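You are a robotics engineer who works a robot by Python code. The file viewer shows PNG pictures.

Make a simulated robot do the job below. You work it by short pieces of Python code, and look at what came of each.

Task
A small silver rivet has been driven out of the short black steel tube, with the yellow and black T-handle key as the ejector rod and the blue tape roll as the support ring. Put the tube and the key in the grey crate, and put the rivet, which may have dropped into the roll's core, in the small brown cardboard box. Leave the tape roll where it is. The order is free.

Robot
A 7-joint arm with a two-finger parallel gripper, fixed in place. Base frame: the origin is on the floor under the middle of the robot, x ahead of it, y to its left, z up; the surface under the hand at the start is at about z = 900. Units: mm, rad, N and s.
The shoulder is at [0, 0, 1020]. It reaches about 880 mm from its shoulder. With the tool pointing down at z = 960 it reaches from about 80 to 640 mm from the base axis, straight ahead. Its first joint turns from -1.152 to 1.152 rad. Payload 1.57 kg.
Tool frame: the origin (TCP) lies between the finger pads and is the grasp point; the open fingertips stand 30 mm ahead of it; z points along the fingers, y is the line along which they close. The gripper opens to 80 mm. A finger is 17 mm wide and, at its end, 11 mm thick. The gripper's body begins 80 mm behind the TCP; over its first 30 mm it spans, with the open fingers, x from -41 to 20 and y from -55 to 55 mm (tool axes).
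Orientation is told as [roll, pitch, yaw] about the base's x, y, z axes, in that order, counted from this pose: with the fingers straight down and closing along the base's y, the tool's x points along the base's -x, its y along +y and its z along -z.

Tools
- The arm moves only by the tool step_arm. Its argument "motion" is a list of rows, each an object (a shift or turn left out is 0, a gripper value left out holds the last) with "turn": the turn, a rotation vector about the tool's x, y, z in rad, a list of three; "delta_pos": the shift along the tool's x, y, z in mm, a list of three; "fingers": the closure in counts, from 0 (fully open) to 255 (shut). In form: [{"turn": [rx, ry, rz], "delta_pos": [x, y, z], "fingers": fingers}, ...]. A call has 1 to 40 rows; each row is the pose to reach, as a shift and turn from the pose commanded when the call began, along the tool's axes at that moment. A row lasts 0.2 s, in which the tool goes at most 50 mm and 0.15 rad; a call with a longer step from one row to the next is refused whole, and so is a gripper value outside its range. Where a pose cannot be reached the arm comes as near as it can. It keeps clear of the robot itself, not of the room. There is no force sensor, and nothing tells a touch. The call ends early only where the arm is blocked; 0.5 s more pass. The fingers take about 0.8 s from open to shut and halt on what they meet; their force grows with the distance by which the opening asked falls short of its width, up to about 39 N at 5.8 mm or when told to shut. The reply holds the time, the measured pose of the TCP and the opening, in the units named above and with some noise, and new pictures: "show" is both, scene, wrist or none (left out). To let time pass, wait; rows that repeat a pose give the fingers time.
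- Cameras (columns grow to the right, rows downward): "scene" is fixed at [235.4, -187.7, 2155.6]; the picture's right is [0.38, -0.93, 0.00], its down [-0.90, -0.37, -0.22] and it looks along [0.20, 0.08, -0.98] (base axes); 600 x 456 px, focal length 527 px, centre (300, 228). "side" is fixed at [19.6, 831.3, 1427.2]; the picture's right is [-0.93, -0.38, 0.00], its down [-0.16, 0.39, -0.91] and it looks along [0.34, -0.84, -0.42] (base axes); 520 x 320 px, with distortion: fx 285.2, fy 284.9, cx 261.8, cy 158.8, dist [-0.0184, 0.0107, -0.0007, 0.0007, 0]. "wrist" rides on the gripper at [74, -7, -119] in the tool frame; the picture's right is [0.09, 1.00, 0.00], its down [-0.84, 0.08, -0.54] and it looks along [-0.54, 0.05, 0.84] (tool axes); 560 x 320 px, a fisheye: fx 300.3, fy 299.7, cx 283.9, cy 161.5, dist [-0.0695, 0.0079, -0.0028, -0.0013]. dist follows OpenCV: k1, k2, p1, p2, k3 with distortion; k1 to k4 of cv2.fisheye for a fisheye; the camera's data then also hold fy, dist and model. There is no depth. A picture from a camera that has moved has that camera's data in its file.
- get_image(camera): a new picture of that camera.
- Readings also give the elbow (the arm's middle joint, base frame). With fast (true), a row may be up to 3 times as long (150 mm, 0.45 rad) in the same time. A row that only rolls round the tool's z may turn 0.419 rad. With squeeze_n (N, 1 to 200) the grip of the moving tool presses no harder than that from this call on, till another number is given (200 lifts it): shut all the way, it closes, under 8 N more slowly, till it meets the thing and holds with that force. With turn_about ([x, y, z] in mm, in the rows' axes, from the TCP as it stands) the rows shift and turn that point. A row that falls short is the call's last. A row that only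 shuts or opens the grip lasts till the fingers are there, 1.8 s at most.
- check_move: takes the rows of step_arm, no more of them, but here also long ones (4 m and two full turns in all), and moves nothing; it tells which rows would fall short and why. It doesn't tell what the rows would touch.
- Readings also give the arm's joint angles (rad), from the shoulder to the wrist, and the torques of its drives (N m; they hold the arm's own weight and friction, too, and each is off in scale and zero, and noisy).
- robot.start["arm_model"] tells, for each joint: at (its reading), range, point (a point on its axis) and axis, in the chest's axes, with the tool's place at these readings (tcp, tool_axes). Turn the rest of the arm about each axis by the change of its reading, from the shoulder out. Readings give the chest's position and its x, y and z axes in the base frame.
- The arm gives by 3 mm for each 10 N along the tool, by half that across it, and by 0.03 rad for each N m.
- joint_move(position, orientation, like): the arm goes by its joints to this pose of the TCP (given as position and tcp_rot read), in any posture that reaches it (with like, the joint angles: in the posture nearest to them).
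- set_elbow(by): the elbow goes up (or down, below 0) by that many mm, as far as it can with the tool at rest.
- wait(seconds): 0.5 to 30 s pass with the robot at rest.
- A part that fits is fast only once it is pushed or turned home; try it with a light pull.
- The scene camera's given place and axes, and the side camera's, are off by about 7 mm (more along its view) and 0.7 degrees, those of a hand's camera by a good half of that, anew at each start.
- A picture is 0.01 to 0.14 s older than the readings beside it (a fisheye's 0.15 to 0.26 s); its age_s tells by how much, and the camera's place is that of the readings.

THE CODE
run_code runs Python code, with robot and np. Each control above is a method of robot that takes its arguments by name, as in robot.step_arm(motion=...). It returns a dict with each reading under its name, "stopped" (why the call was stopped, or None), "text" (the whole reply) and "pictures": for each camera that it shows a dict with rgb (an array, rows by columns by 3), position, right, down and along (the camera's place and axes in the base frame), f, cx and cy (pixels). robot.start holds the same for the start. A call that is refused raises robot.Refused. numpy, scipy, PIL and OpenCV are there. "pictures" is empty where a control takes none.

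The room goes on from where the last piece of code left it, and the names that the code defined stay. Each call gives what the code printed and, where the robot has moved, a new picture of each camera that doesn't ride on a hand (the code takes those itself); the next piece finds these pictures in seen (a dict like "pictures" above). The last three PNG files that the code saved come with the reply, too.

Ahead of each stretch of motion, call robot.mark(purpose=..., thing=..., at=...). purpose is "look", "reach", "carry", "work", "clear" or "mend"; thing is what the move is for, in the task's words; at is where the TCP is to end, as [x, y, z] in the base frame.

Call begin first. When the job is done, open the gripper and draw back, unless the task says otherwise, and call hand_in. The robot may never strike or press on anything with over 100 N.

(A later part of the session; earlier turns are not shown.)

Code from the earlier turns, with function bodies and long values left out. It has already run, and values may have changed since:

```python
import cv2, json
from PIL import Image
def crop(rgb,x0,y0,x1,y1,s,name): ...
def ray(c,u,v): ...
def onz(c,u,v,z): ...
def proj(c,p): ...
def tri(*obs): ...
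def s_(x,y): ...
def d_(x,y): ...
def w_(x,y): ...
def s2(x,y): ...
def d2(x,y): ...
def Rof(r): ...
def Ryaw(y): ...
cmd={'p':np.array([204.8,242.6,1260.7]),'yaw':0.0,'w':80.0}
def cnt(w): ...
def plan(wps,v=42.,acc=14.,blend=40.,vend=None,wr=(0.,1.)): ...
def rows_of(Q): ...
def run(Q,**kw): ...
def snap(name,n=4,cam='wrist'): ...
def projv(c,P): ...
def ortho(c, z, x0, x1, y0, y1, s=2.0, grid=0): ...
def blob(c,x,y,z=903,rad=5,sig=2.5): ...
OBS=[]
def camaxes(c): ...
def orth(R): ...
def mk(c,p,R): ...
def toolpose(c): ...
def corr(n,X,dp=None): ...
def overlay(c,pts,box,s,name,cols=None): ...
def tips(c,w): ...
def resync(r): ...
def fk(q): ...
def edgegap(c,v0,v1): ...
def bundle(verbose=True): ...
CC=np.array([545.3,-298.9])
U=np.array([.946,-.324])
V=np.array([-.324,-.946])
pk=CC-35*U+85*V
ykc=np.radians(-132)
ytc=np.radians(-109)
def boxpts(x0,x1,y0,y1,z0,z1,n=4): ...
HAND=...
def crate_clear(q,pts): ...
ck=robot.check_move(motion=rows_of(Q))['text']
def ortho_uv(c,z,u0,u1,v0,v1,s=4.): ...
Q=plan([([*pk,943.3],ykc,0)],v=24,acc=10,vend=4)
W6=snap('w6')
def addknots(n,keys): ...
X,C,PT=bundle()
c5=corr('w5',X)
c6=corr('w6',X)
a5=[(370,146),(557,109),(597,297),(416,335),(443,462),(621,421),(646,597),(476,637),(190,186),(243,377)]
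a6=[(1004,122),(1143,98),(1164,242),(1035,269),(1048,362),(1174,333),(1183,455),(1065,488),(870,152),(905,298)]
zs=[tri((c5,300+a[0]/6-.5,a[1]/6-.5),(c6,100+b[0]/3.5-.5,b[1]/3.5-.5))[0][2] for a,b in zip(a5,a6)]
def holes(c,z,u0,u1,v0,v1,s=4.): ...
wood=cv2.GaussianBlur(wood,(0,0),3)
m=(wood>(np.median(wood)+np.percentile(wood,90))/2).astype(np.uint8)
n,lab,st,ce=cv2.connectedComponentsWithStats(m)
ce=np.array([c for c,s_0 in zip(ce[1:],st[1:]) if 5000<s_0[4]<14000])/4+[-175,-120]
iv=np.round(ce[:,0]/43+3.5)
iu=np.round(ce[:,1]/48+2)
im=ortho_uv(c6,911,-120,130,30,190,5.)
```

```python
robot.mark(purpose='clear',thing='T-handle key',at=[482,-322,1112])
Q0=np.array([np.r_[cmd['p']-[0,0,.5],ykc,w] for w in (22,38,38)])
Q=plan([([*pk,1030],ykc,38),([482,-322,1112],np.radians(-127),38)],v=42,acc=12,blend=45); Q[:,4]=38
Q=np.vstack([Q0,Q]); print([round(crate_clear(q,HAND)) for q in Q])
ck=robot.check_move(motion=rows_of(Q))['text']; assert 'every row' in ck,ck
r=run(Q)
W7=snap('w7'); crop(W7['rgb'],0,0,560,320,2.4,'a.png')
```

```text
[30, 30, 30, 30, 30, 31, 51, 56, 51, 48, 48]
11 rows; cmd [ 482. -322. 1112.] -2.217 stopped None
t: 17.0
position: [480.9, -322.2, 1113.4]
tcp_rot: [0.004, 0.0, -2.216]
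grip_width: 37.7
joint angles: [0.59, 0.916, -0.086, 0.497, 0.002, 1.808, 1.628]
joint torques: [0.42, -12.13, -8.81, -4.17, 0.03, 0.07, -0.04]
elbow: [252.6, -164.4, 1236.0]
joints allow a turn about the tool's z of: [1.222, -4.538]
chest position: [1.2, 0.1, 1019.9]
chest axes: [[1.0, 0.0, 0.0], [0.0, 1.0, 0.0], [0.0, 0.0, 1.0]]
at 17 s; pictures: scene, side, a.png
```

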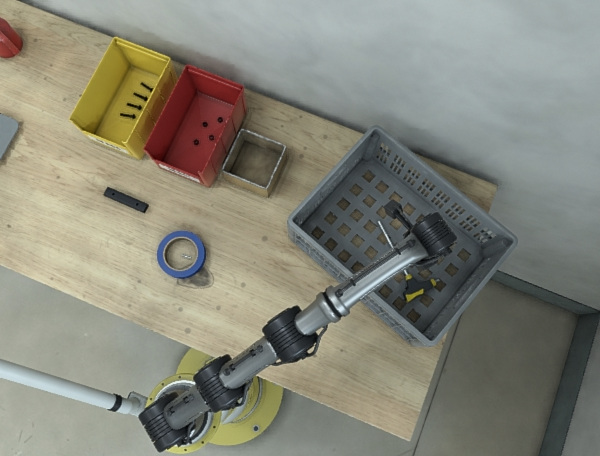

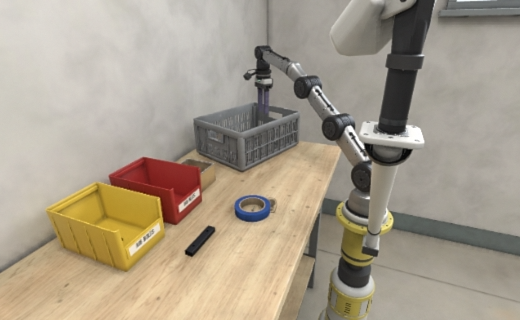

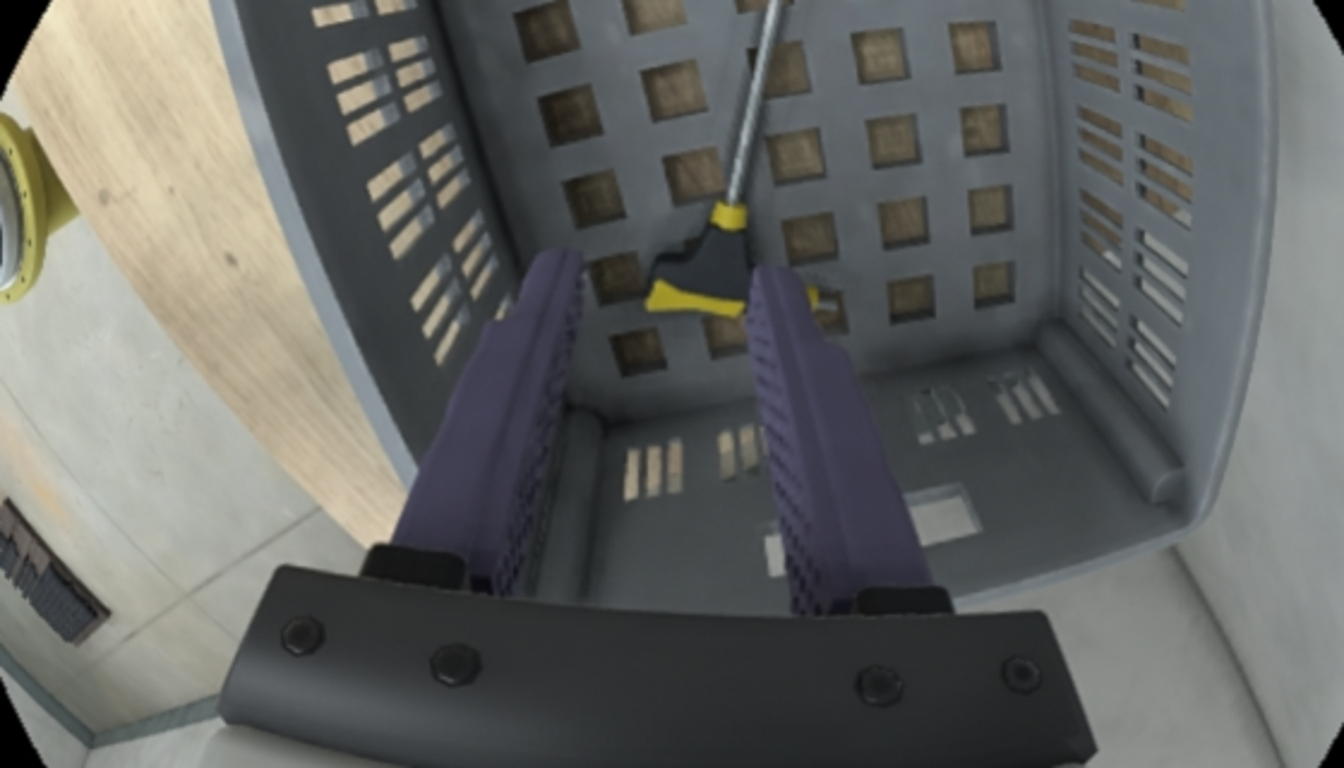

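```python
tb=np.array([401.6,334.3]); yt=np.radians(-91.2)
robot.mark(purpose='reach',thing='black steel tube',at=[401.6,334.3,933])
Q=plan([([470,-240,1128],np.radians(-123),44),([425,20,1126],np.radians(-108),44),([*tb,1030],yt,44),([*tb,933],yt,44)],v=46,acc=13,blend=[40,70,55],vend=6); Q[:,4]=44
print([round(crate_clear(q,HAND)) for q in Q])
assert min(crate_clear(q,HAND) for q in Q)>20
ck=robot.check_move(motion=rows_of(Q))['text']; assert 'every row' in ck,ck
r=run(Q)
W8=snap('w8'); crop(W8['rgb'],0,0,560,320,2.4,'a.png')
D8=snap('d8',cam='side'); crop(D8['rgb'],160,180,260,280,8,'b.png')
```

```text
[45, 37, 30, 27, 27, 27, 27, 27, 55, 97, 141, 178, 212, 249, 289, 324, 346, 353, 353, 353, 353, 353]
22 rows; cmd [401.6 334.3 933. ] -1.592 stopped None
t: 21.7
position: [399.7, 332.8, 932.5]
tcp_rot: [-0.002, 0.002, -1.592]
grip_width: 43.8
joint angles: [-0.691, 0.541, 0.335, 1.22, 0.005, 1.047, 2.281]
joint torques: [0.18, -10.58, -8.59, -3.91, -0.01, -0.12, -0.03]
elbow: [196.0, 162.3, 1273.7]
joints allow a turn about the tool's z of: [0.698, -5.236]
chest position: [1.2, 0.1, 1019.9]
chest axes: [[1.0, 0.0, 0.0], [0.0, 1.0, 0.0], [0.0, 0.0, 1.0]]
at 22 s; pictures: scene, side, a.png, b.png
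```

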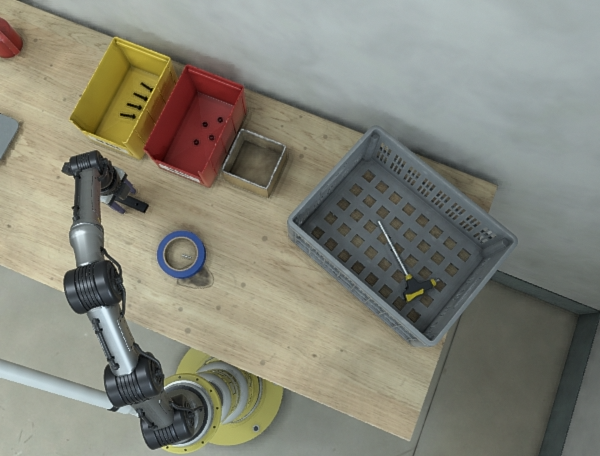

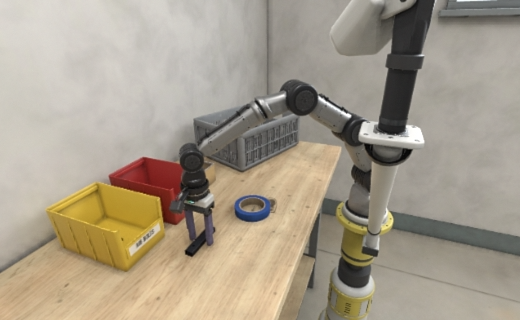

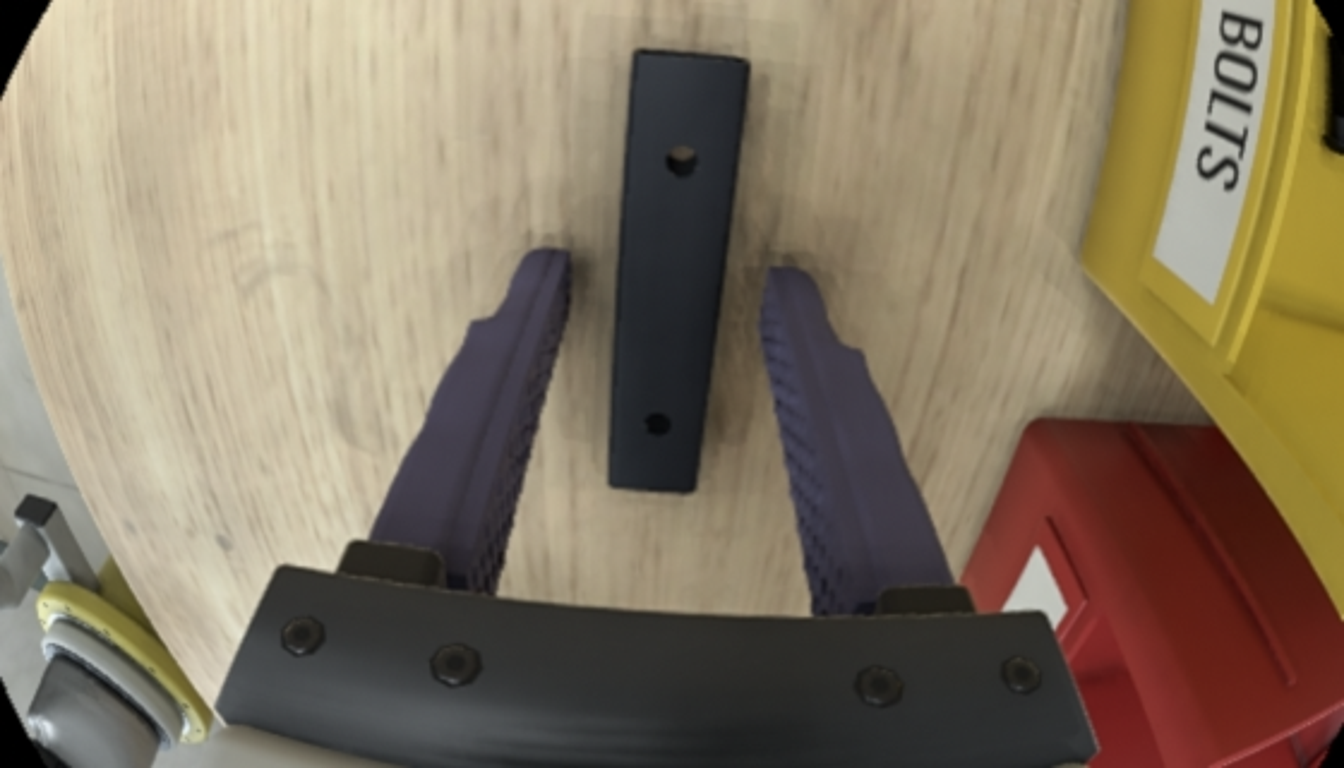

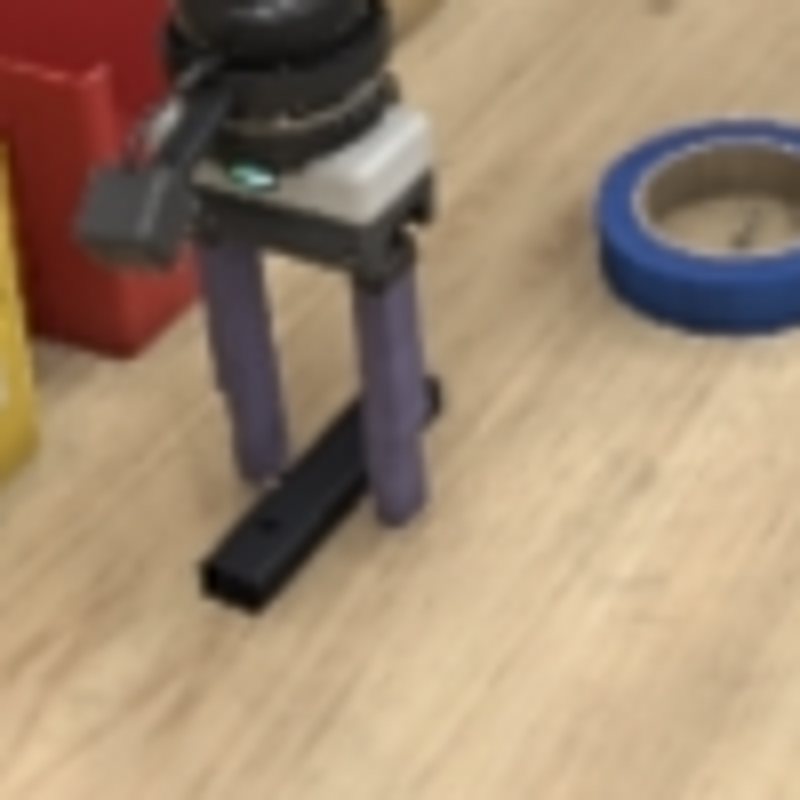

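```python
r=run(np.array([np.r_[cmd['p'],yt,0]]*4))
W9=snap('w9'); crop(W9['rgb'],0,0,560,320,2.0,'a.png')
zgrip=r['position'][2]-899.8
TUBE=boxpts(-56,56,-11,11,15,33,5)
pt_=CC-33*U-45*V
Q=plan([([402,330,1010],yt,0),([430,70,1130],np.radians(-98),0),([*(pt_+[-4,8]),1128],ytc,0),([*pt_,1030],ytc,0),([*pt_,912+zgrip],ytc,0)],v=46,acc=12,blend=[55,70,45,20],vend=4.5); Q[:,4]=0
print(pt_,Q[-1],[round(crate_clear(q,np.vstack([HAND,TUBE]))) for q in Q])
print(robot.check_move(motion=rows_of(Q))['text'])
S9=snap('s9',cam='scene'); cs=corr('s9',X)
im=ortho(cs,915,380,700,-500,-100,2.5,50)
for q in TUBE:
    p=Q[-1][:3]+Ryaw(ytc)@q; cv2.circle(im,(int((p[1]+500)*2.5),int((p[0]-380)*2.5)),2,(255,0,0),-1)
Image.fromarray(im).save('b.png')
```

```text
4 rows; cmd [401.6 334.3 933. ] -1.592 stopped None
t: 22.8
position: [399.8, 332.8, 932.5]
tcp_rot: [-0.002, 0.002, -1.592]
grip_width: 23.0
joint angles: [-0.691, 0.541, 0.335, 1.22, 0.005, 1.047, 2.281]
joint torques: [0.13, -10.69, -8.49, -3.77, 0.06, 0.01, -0.03]
elbow: [196.0, 162.3, 1273.7]
joints allow a turn about the tool's z of: [0.698, -5.236]
chest position: [1.2, 0.1, 1019.9]
chest axes: [[1.0, 0.0, 0.0], [0.0, 1.0, 0.0], [0.0, 0.0, 1.0]]
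[ 528.662 -245.638] [ 528.662  -245.638   944.7      -1.9024    0.    ] [343, 342, 334, 306, 265, 224, 183, 142, 101, 61, 32, 26, 26, 26, 32, 53, 62, 65, 61, 47, 34, 27, 27, 27, 27]
every row is in reach
at 23 s; pictures: scene, side, a.png, b.png
```

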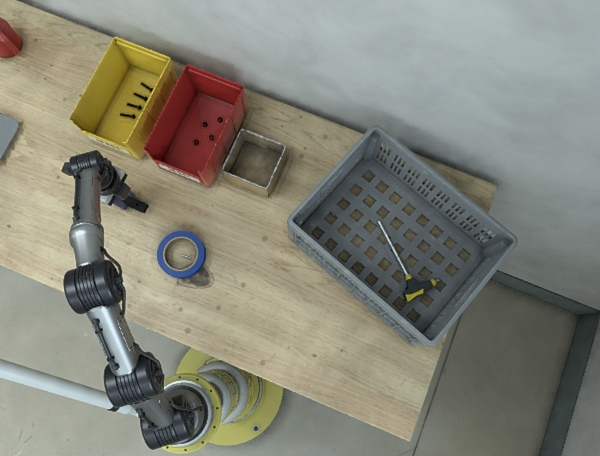

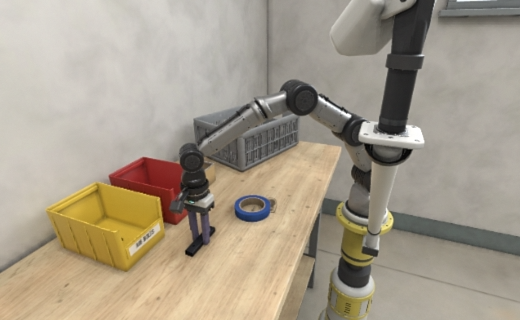

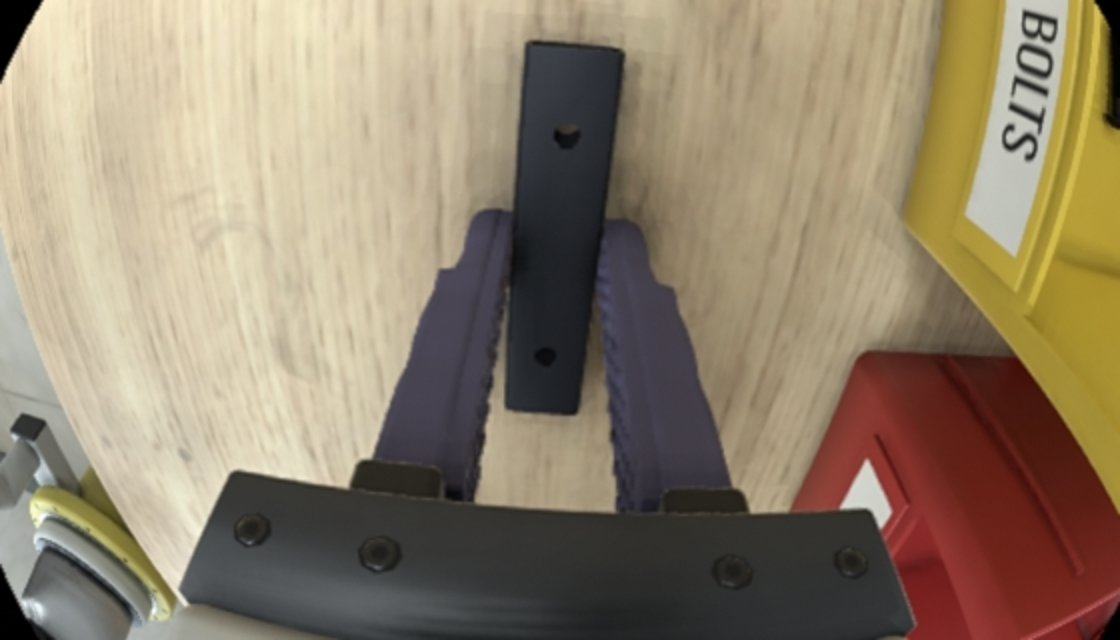

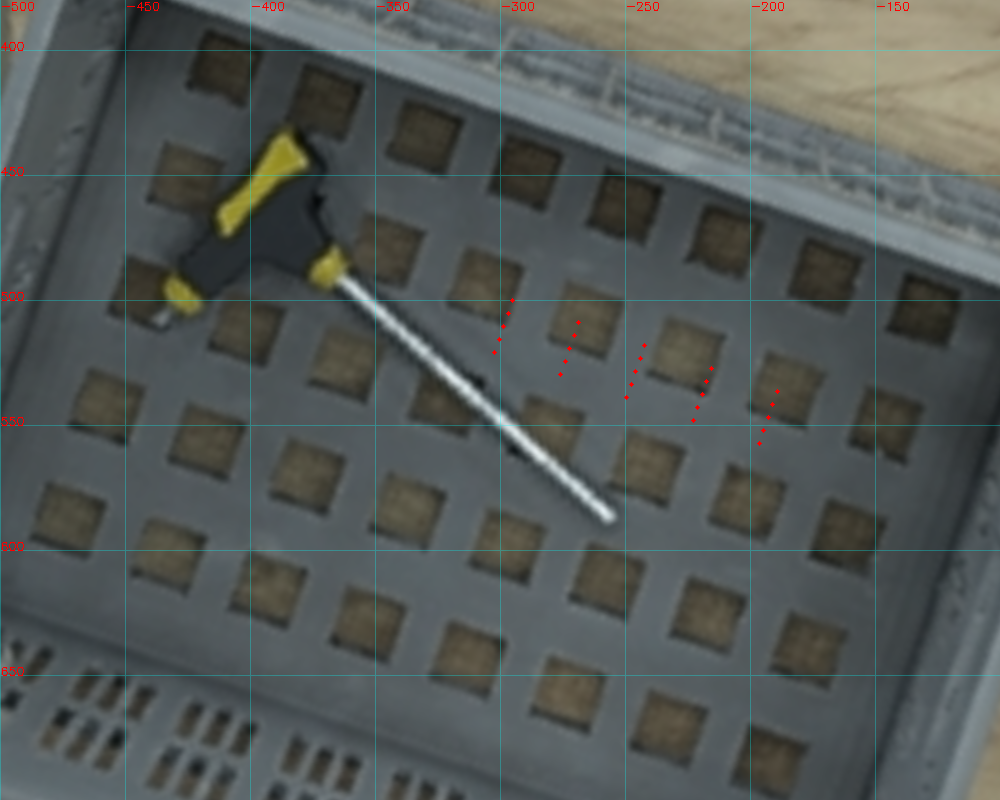

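```python
pt8,Rt8=toolpose(W8)
overlay(corr('d8',X),[pt8+Rt8@q for q in boxpts(55,110,-28,18,-105,-160,2)],(150,170,250,270),8,'c.png')
robot.mark(purpose='carry',thing='black steel tube',at=[float(pt_[0]),float(pt_[1]),945])
r=run(Q)
W10=snap('w10'); crop(W10['rgb'],0,0,560,320,2.4,'a.png')
```

```text
25 rows; cmd [ 528.7 -245.6  944.7] -1.902 stopped None
t: 28.1
position: [529.6, -245.1, 945.9]
tcp_rot: [0.002, 0.003, -1.897]
grip_width: 23.0
joint angles: [0.436, 0.764, 0.232, 0.888, 0.003, 1.257, 1.463]
joint torques: [0.19, -13.14, -9.48, -4.39, 0.03, -0.13, 0.0]
elbow: [268.1, -127.1, 1232.5]
joints allow a turn about the tool's z of: [1.396, -4.363]
chest position: [1.2, 0.1, 1019.9]
chest axes: [[1.0, 0.0, 0.0], [0.0, 1.0, 0.0], [0.0, 0.0, 1.0]]
at 28 s; pictures: scene, side, c.png, a.png
```

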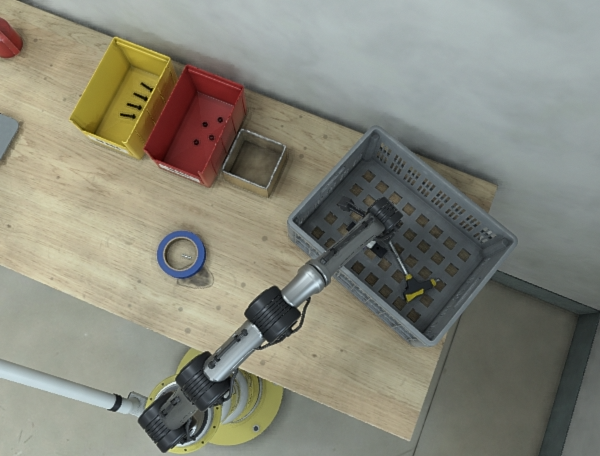

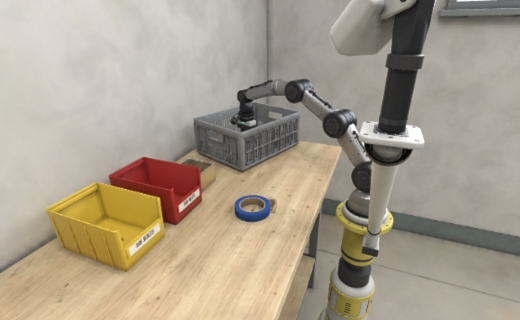

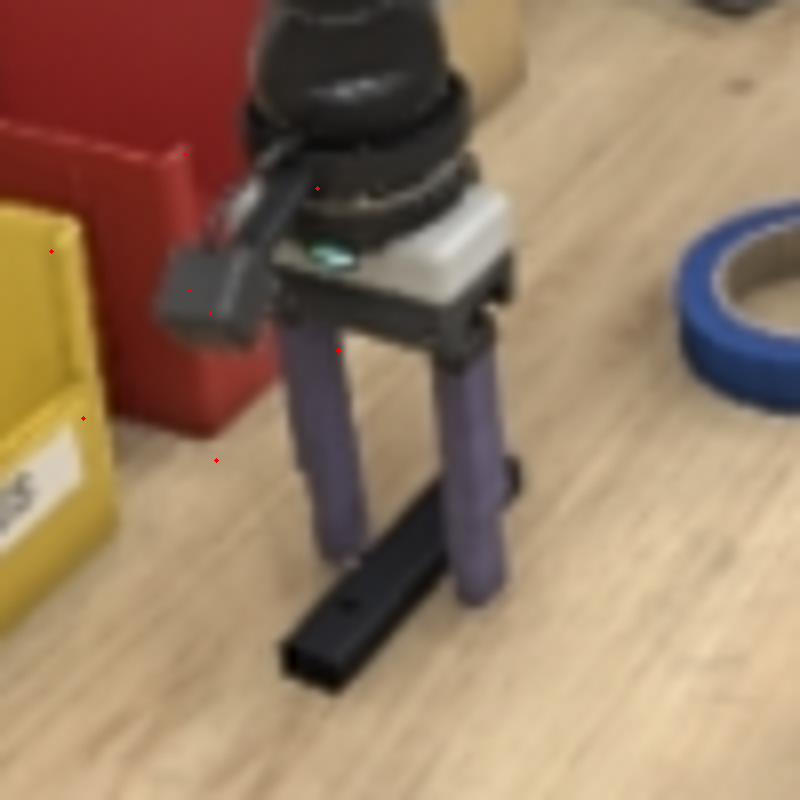

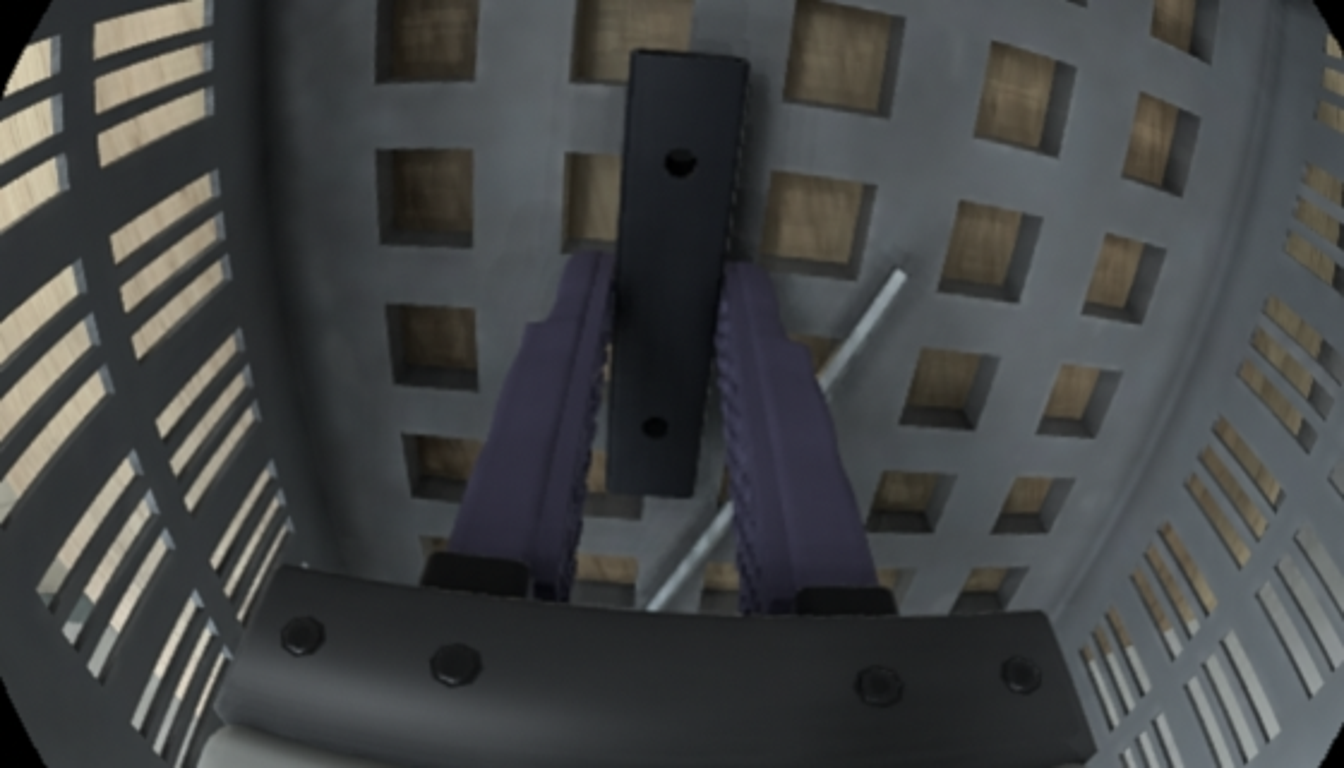

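```python
robot.mark(purpose='clear',thing='black steel tube',at=[518,-228,1112])
Q0=np.array([np.r_[cmd['p']-[0,0,.8],ytc,w] for w in (28,38,38)])
Q=plan([([*pt_,1040],ytc,38),([518,-228,1112],ytc+.02,38)],v=42,acc=12,blend=45); Q[:,4]=38
Q=np.vstack([Q0,Q]); print([round(crate_clear(q,HAND)) for q in Q])
assert min(crate_clear(q,HAND) for q in Q)>20
ck=robot.check_move(motion=rows_of(Q))['text']; assert 'every row' in ck,ck
r=run(Q)
W11=snap('w11'); crop(W11['rgb'],0,0,560,320,2.,'a.png')
assert r['grip_width']>35 and not r['stopped']
rv=np.array([332.0,137.2]); yr=np.radians(-85)
robot.mark(purpose='reach',thing='silver rivet',at=[332,137,930.5])
Q=plan([([485,-165,1128],np.radians(-105),20),([400,10,1124],np.radians(-94),20),([*rv,1040],yr,20),([*rv,972],yr,20)],v=46,acc=13,blend=[35,55,45],vend=7); Q[:,4]=20
print([round(crate_clear(q,HAND)) for q in Q])
assert min(crate_clear(q,HAND) for q in Q)>20
ck=robot.check_move(motion=rows_of(Q))['text']; assert 'every row' in ck,ck
r=run(Q)
W12=snap('w12'); crop(W12['rgb'],180,0,380,190,5.5,'b.png')
c12=corr('w12',X)
Image.fromarray(np.hstack([ortho(c12,902.7,285,380,100,200,7,10),ortho(c12,925,285,380,100,200,7,10)])).save('c.png')
```

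```text
[27, 27, 27, 27, 27, 40, 58, 61, 56, 53, 52]
11 rows; cmd [ 518. -228. 1112.] -1.882 stopped None
t: 31.3
position: [518.9, -227.3, 1112.6]
tcp_rot: [0.0, -0.004, -1.881]
grip_width: 38.1
joint angles: [0.412, 0.805, -0.014, 0.614, -0.003, 1.735, 1.47]
joint torques: [0.16, -12.62, -8.73, -3.91, 0.0, 0.07, -0.02]
elbow: [261.9, -114.0, 1255.5]
joints allow a turn about the tool's z of: [1.396, -4.363]
chest position: [1.2, 0.1, 1019.9]
chest axes: [[1.0, 0.0, 0.0], [0.0, 1.0, 0.0], [0.0, 0.0, 1.0]]
[47, 36, 26, 27, 26, 26, 45, 83, 122, 147, 166, 177, 180, 180, 180, 180]
16 rows; cmd [332.  137.2 972. ] -1.484 stopped None
t: 34.8
position: [331.7, 138.3, 970.8]
tcp_rot: [-0.003, 0.004, -1.485]
grip_width: 20.2
joint angles: [-0.391, 0.066, 0.391, 1.813, 0.005, 0.874, 1.873]
joint torques: [0.35, -6.58, -6.87, -3.53, 0.03, -0.06, -0.06]
elbow: [112.8, 48.6, 1357.0]
joints allow a turn about the tool's z of: [1.047, -4.887]
chest position: [1.2, 0.1, 1019.9]
chest axes: [[1.0, 0.0, 0.0], [0.0, 1.0, 0.0], [0.0, 0.0, 1.0]]
at 35 s; pictures: scene, side, a.png, b.png, c.png
```

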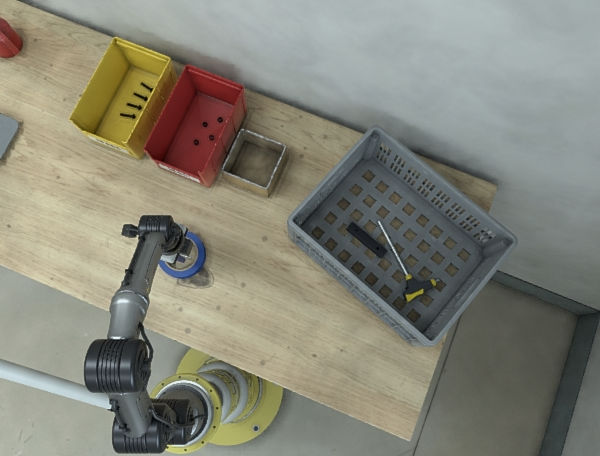

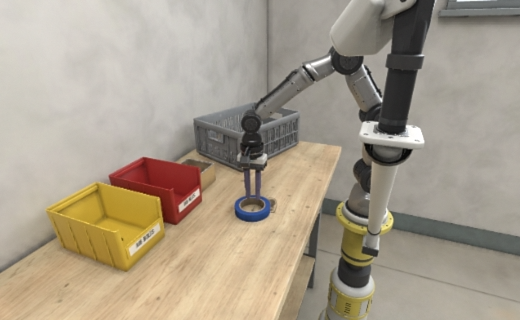

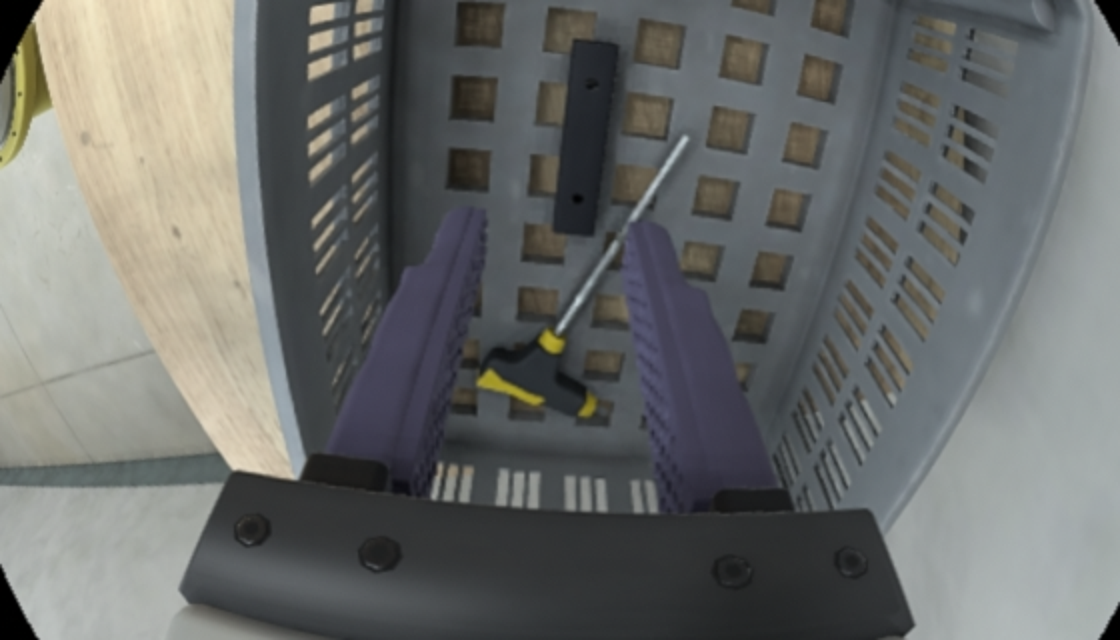

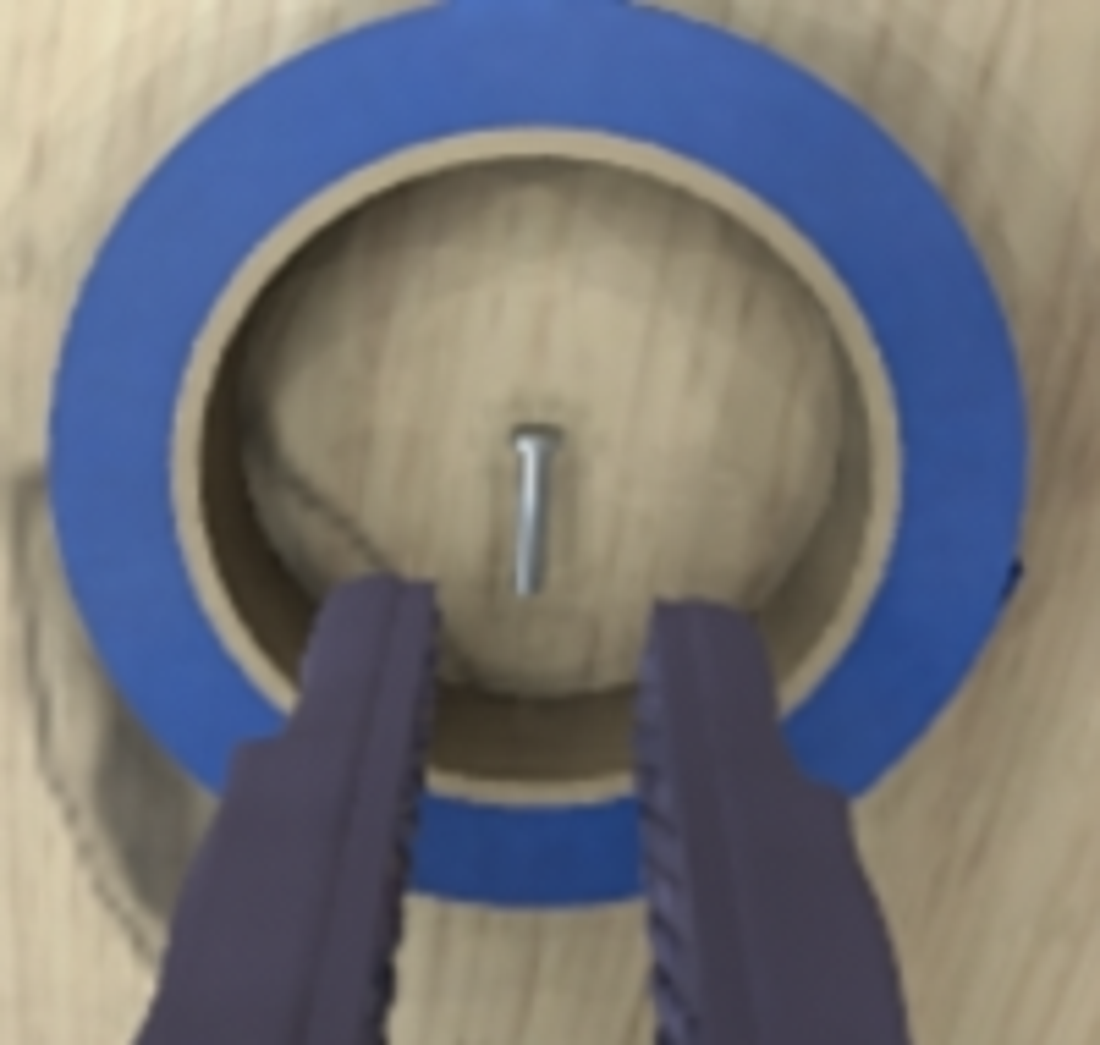

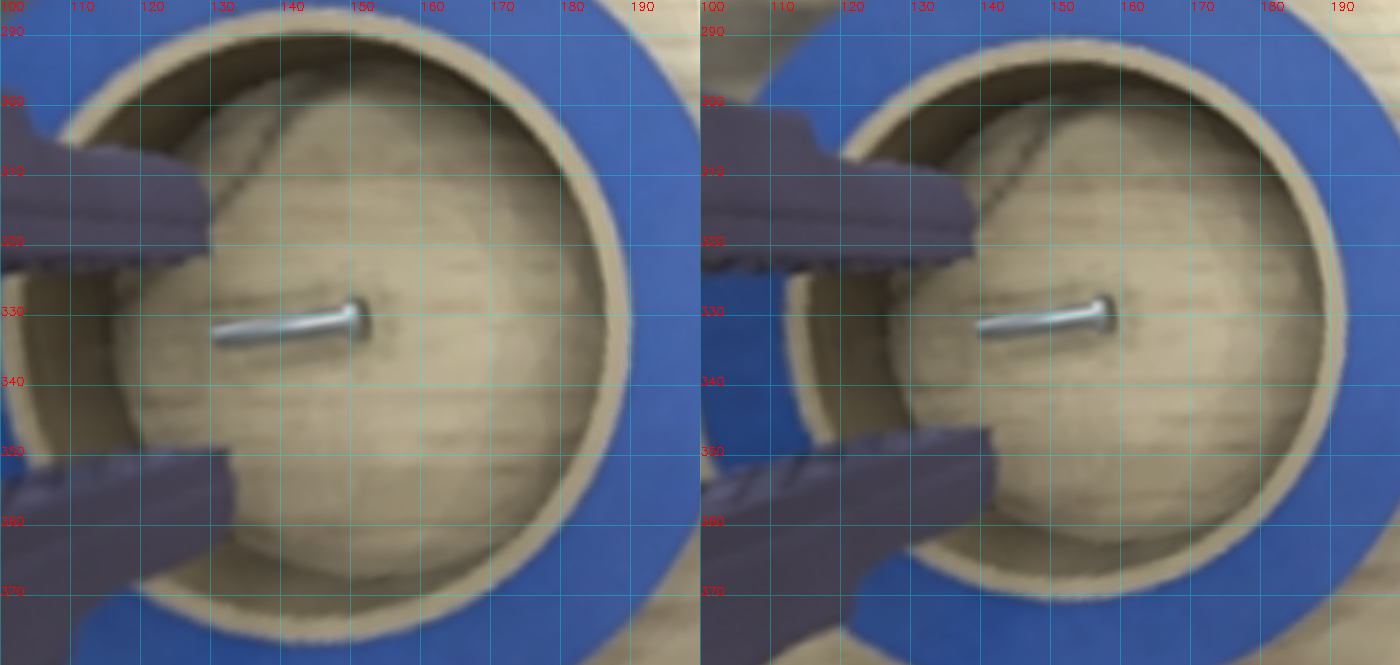

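```python
rv=np.array([332.0,139.0]); yr=np.radians(-83.5)
robot.mark(purpose='reach',thing='silver rivet',at=[332,139,930])
Q=plan([([*rv,955],yr,16),([*rv,930],yr,16)],v=16,acc=8,blend=10,vend=2.5); Q[:,4]=16
r=run(Q)
W13=snap('w13'); crop(W13['rgb'],220,60,340,170,9,'b.png')
c13=corr('w13',X)
im=ortho(c13,902.3,305,360,115,175,14,5)
Image.fromarray(im).save('c.png')
```

```text
7 rows; cmd [332. 139. 930.] -1.457 stopped None
t: 36.5
position: [331.8, 140.3, 930.1]
tcp_rot: [-0.003, 0.003, -1.46]
grip_width: 15.8
joint angles: [-0.396, 0.11, 0.454, 1.833, 0.005, 0.75, 1.854]
joint torques: [0.24, -6.01, -6.55, -3.33, -0.04, -0.14, -0.02]
elbow: [132.2, 55.5, 1346.2]
joints allow a turn about the tool's z of: [1.047, -4.712]
chest position: [1.2, 0.1, 1019.9]
chest axes: [[1.0, 0.0, 0.0], [0.0, 1.0, 0.0], [0.0, 0.0, 1.0]]
at 36 s; pictures: scene, side, b.png, c.png
```

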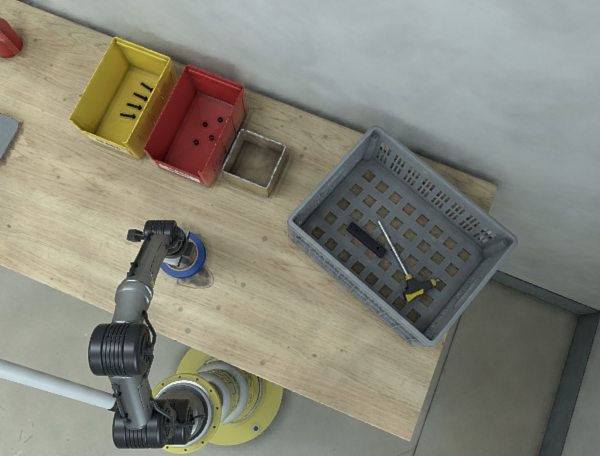

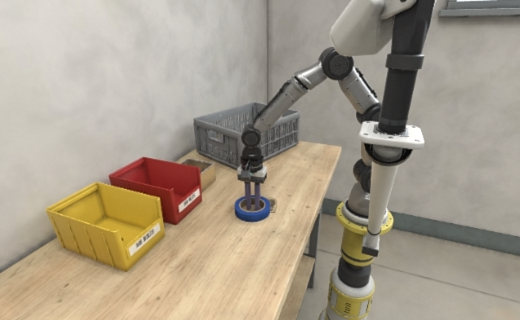

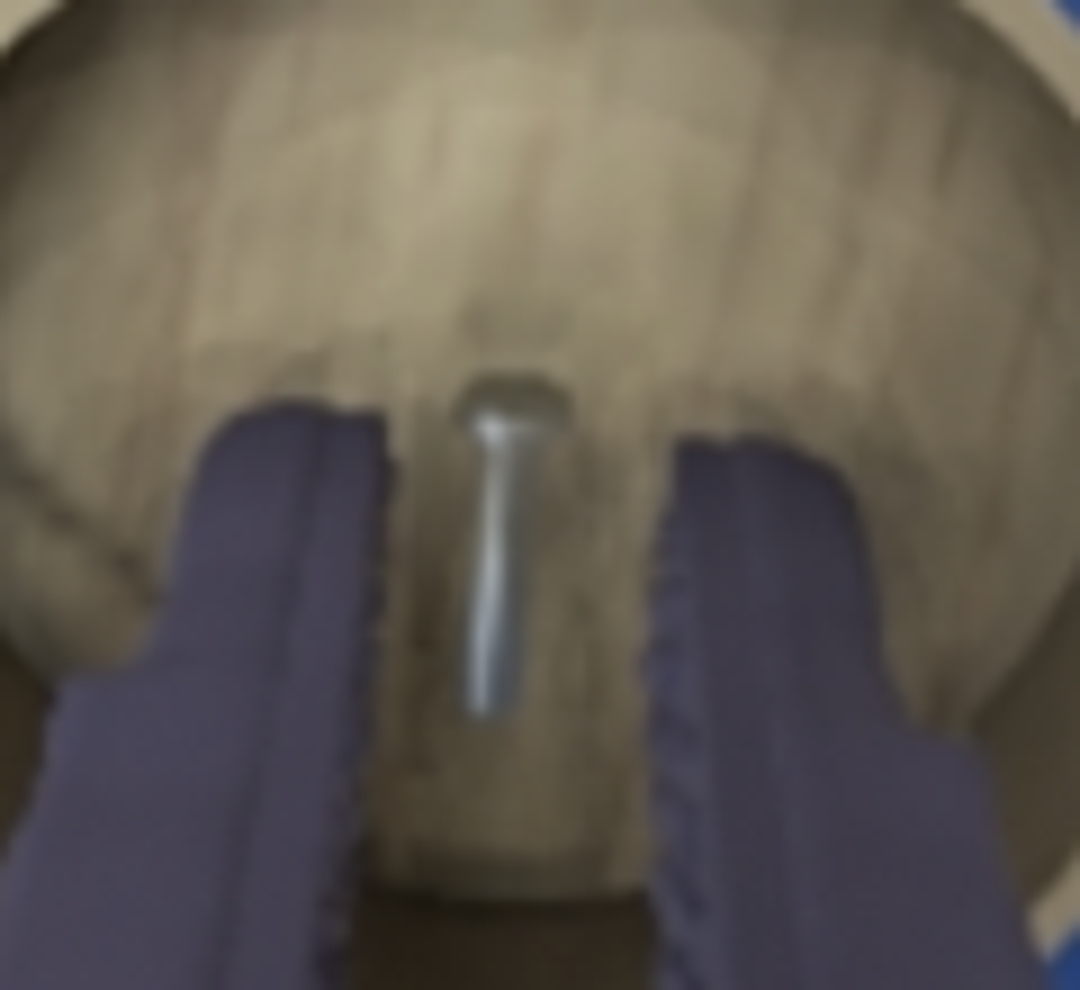

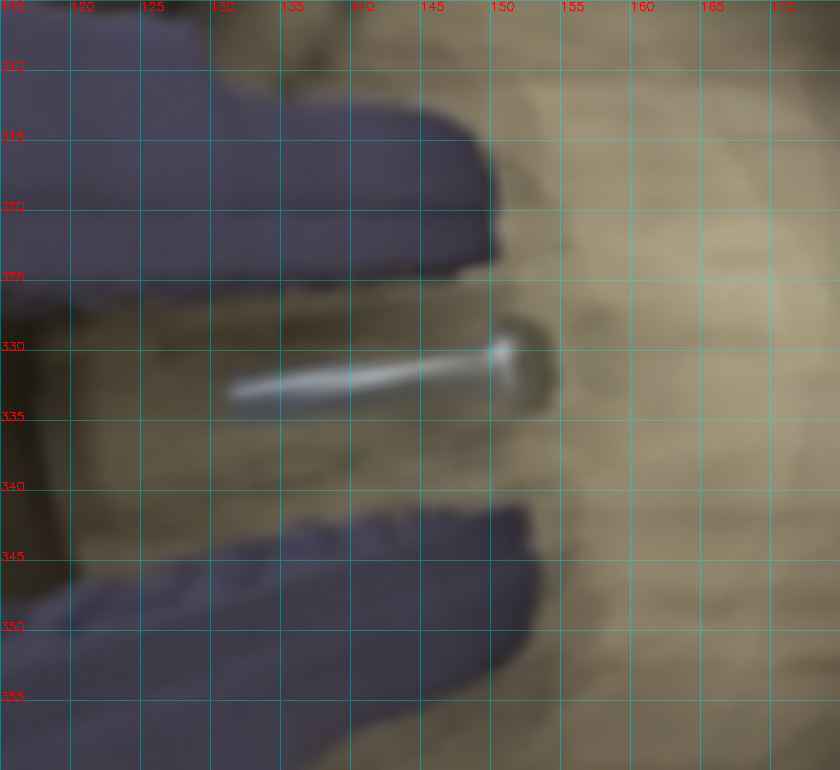

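```python
p=cmd['p']+[0,-2.0,-.3]
Q=np.array([np.r_[p,yr,w] for w in (16,9,0,0,0,0)])
r=run(Q,squeeze_n=18)
W14=snap('w14'); crop(W14['rgb'],220,60,340,170,9,'b.png')
for k,o in {'b':[(80,247),(148,104),(299,161),(235,310)]}.items():
    B=np.array([onz(C['s0'],*s2(*q)[1:],967) for q in o]); print(B.round(1),B.mean(0))
Image.fromarray(np.hstack([ortho(C['s0'],967,500,720,-60,220,3,20),ortho(C['s0'],1025,500,720,-60,220,3,20)])).save('c.png')
print('red bin corner',tri((C['s0'],60+832/6-.5,160+66/6-.5),(C['d0'],160+238/6-.5,140+168/6-.5)))
```

```text
6 rows; cmd [332.  137.  929.7] -1.457 stopped None
t: 38.1
position: [332.7, 138.0, 930.6]
tcp_rot: [-0.001, -0.001, -1.46]
grip_width: 5.3
joint angles: [-0.393, 0.103, 0.456, 1.84, 0.0, 0.744, 1.854]
joint torques: [0.35, -5.27, -5.64, -2.62, -0.17, 0.01, -0.02]
elbow: [127.2, 54.2, 1344.6]
joints allow a turn about the tool's z of: [1.047, -4.712]
chest position: [1.2, 0.1, 1019.9]
chest axes: [[1.0, 0.0, 0.0], [0.0, 1.0, 0.0], [0.0, 0.0, 1.0]]
[[546.6 131.7 967. ]
 [659.1 131.3 967. ]
 [660.6  18.9 967. ]
 [546.   17.2 967. ]] [603.081   74.7816 967.    ]
red bin corner (array([ 507.2,  164. , 1026.9]), [2.1, 2.1])
at 38 s; pictures: scene, side, b.png, c.png
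```

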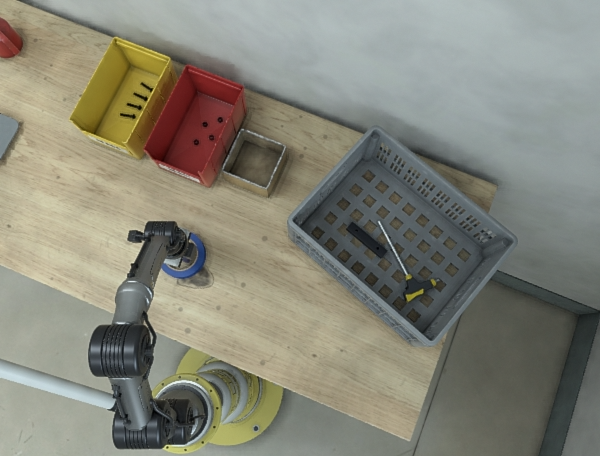

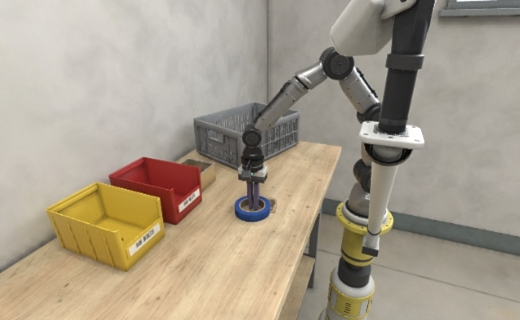

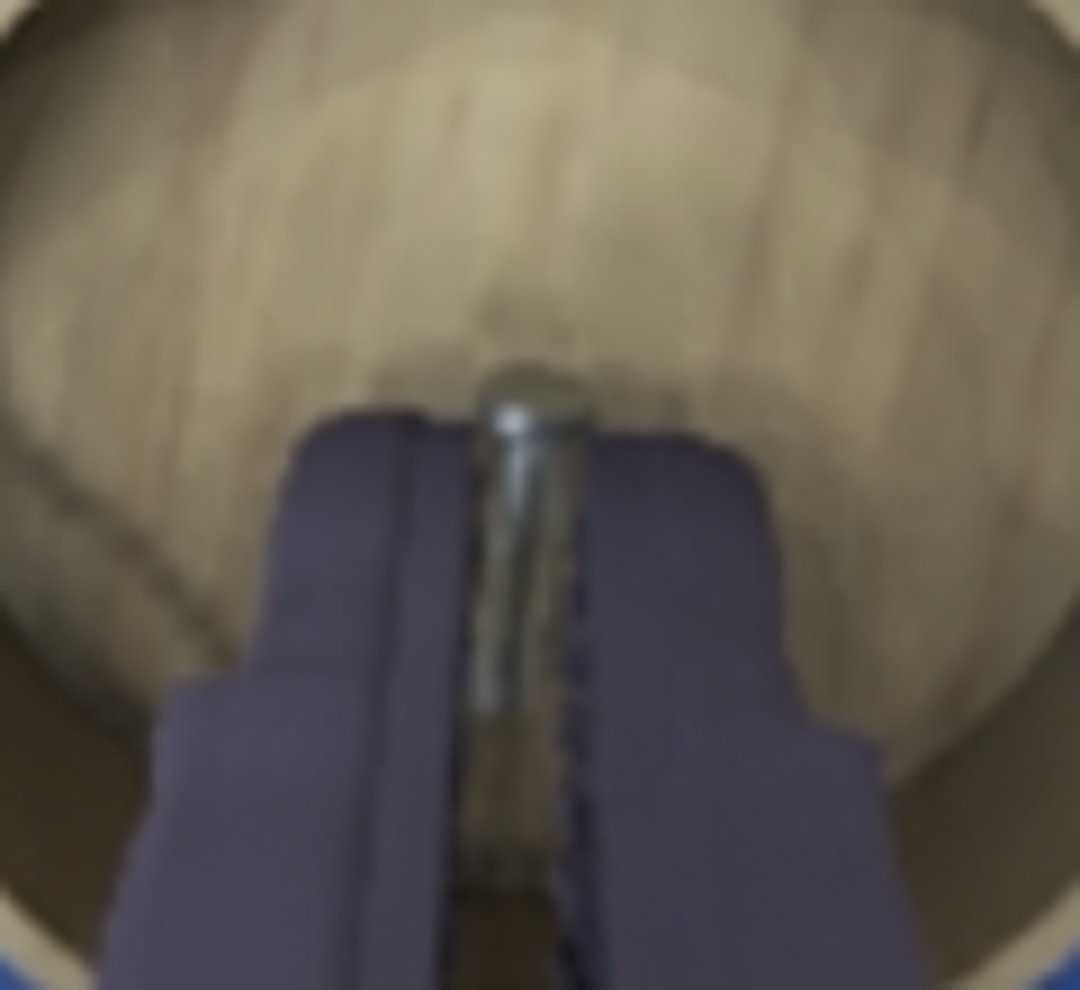

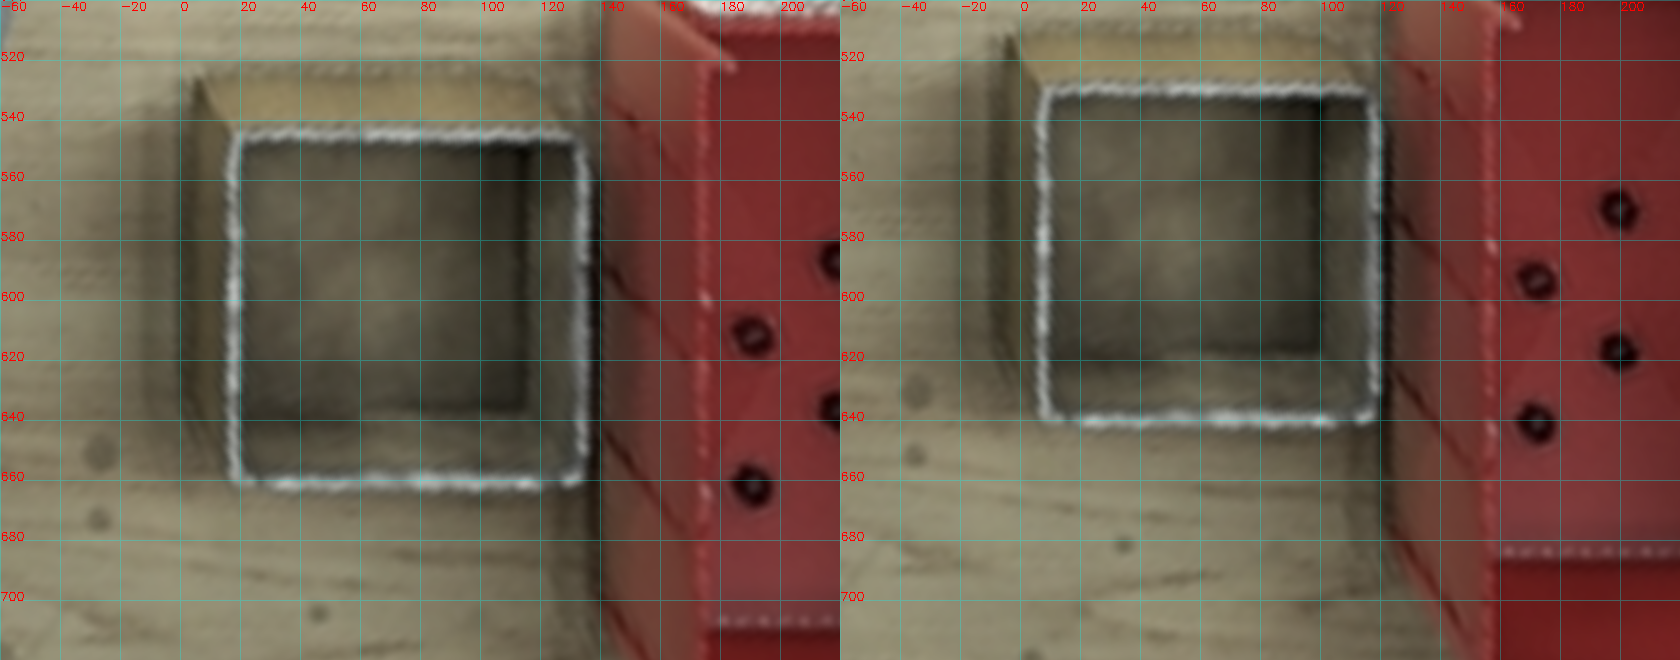

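```python
bx=np.array([596.,72.]); yb=np.radians(-20)
robot.mark(purpose='carry',thing='silver rivet',at=[596,72,936])
Q=plan([([332.3,137.3,965],yr,0)],v=20,acc=6); Q[:,4]=0
r=run(Q)
W15=snap('w15'); crop(W15['rgb'],220,60,340,170,9,'b.png')
```

```text
5 rows; cmd [332.3 137.3 965. ] -1.457 stopped None
t: 39.4
position: [332.0, 136.5, 965.9]
tcp_rot: [-0.003, -0.001, -1.46]
grip_width: 5.3
joint angles: [-0.391, 0.07, 0.403, 1.815, 0.0, 0.855, 1.852]
joint torques: [0.24, -5.96, -6.86, -3.72, 0.01, 0.03, -0.04]
elbow: [112.5, 47.7, 1356.9]
joints allow a turn about the tool's z of: [1.047, -4.712]
chest position: [1.2, 0.1, 1019.9]
chest axes: [[1.0, 0.0, 0.0], [0.0, 1.0, 0.0], [0.0, 0.0, 1.0]]
at 39 s; pictures: scene, side, b.png
```

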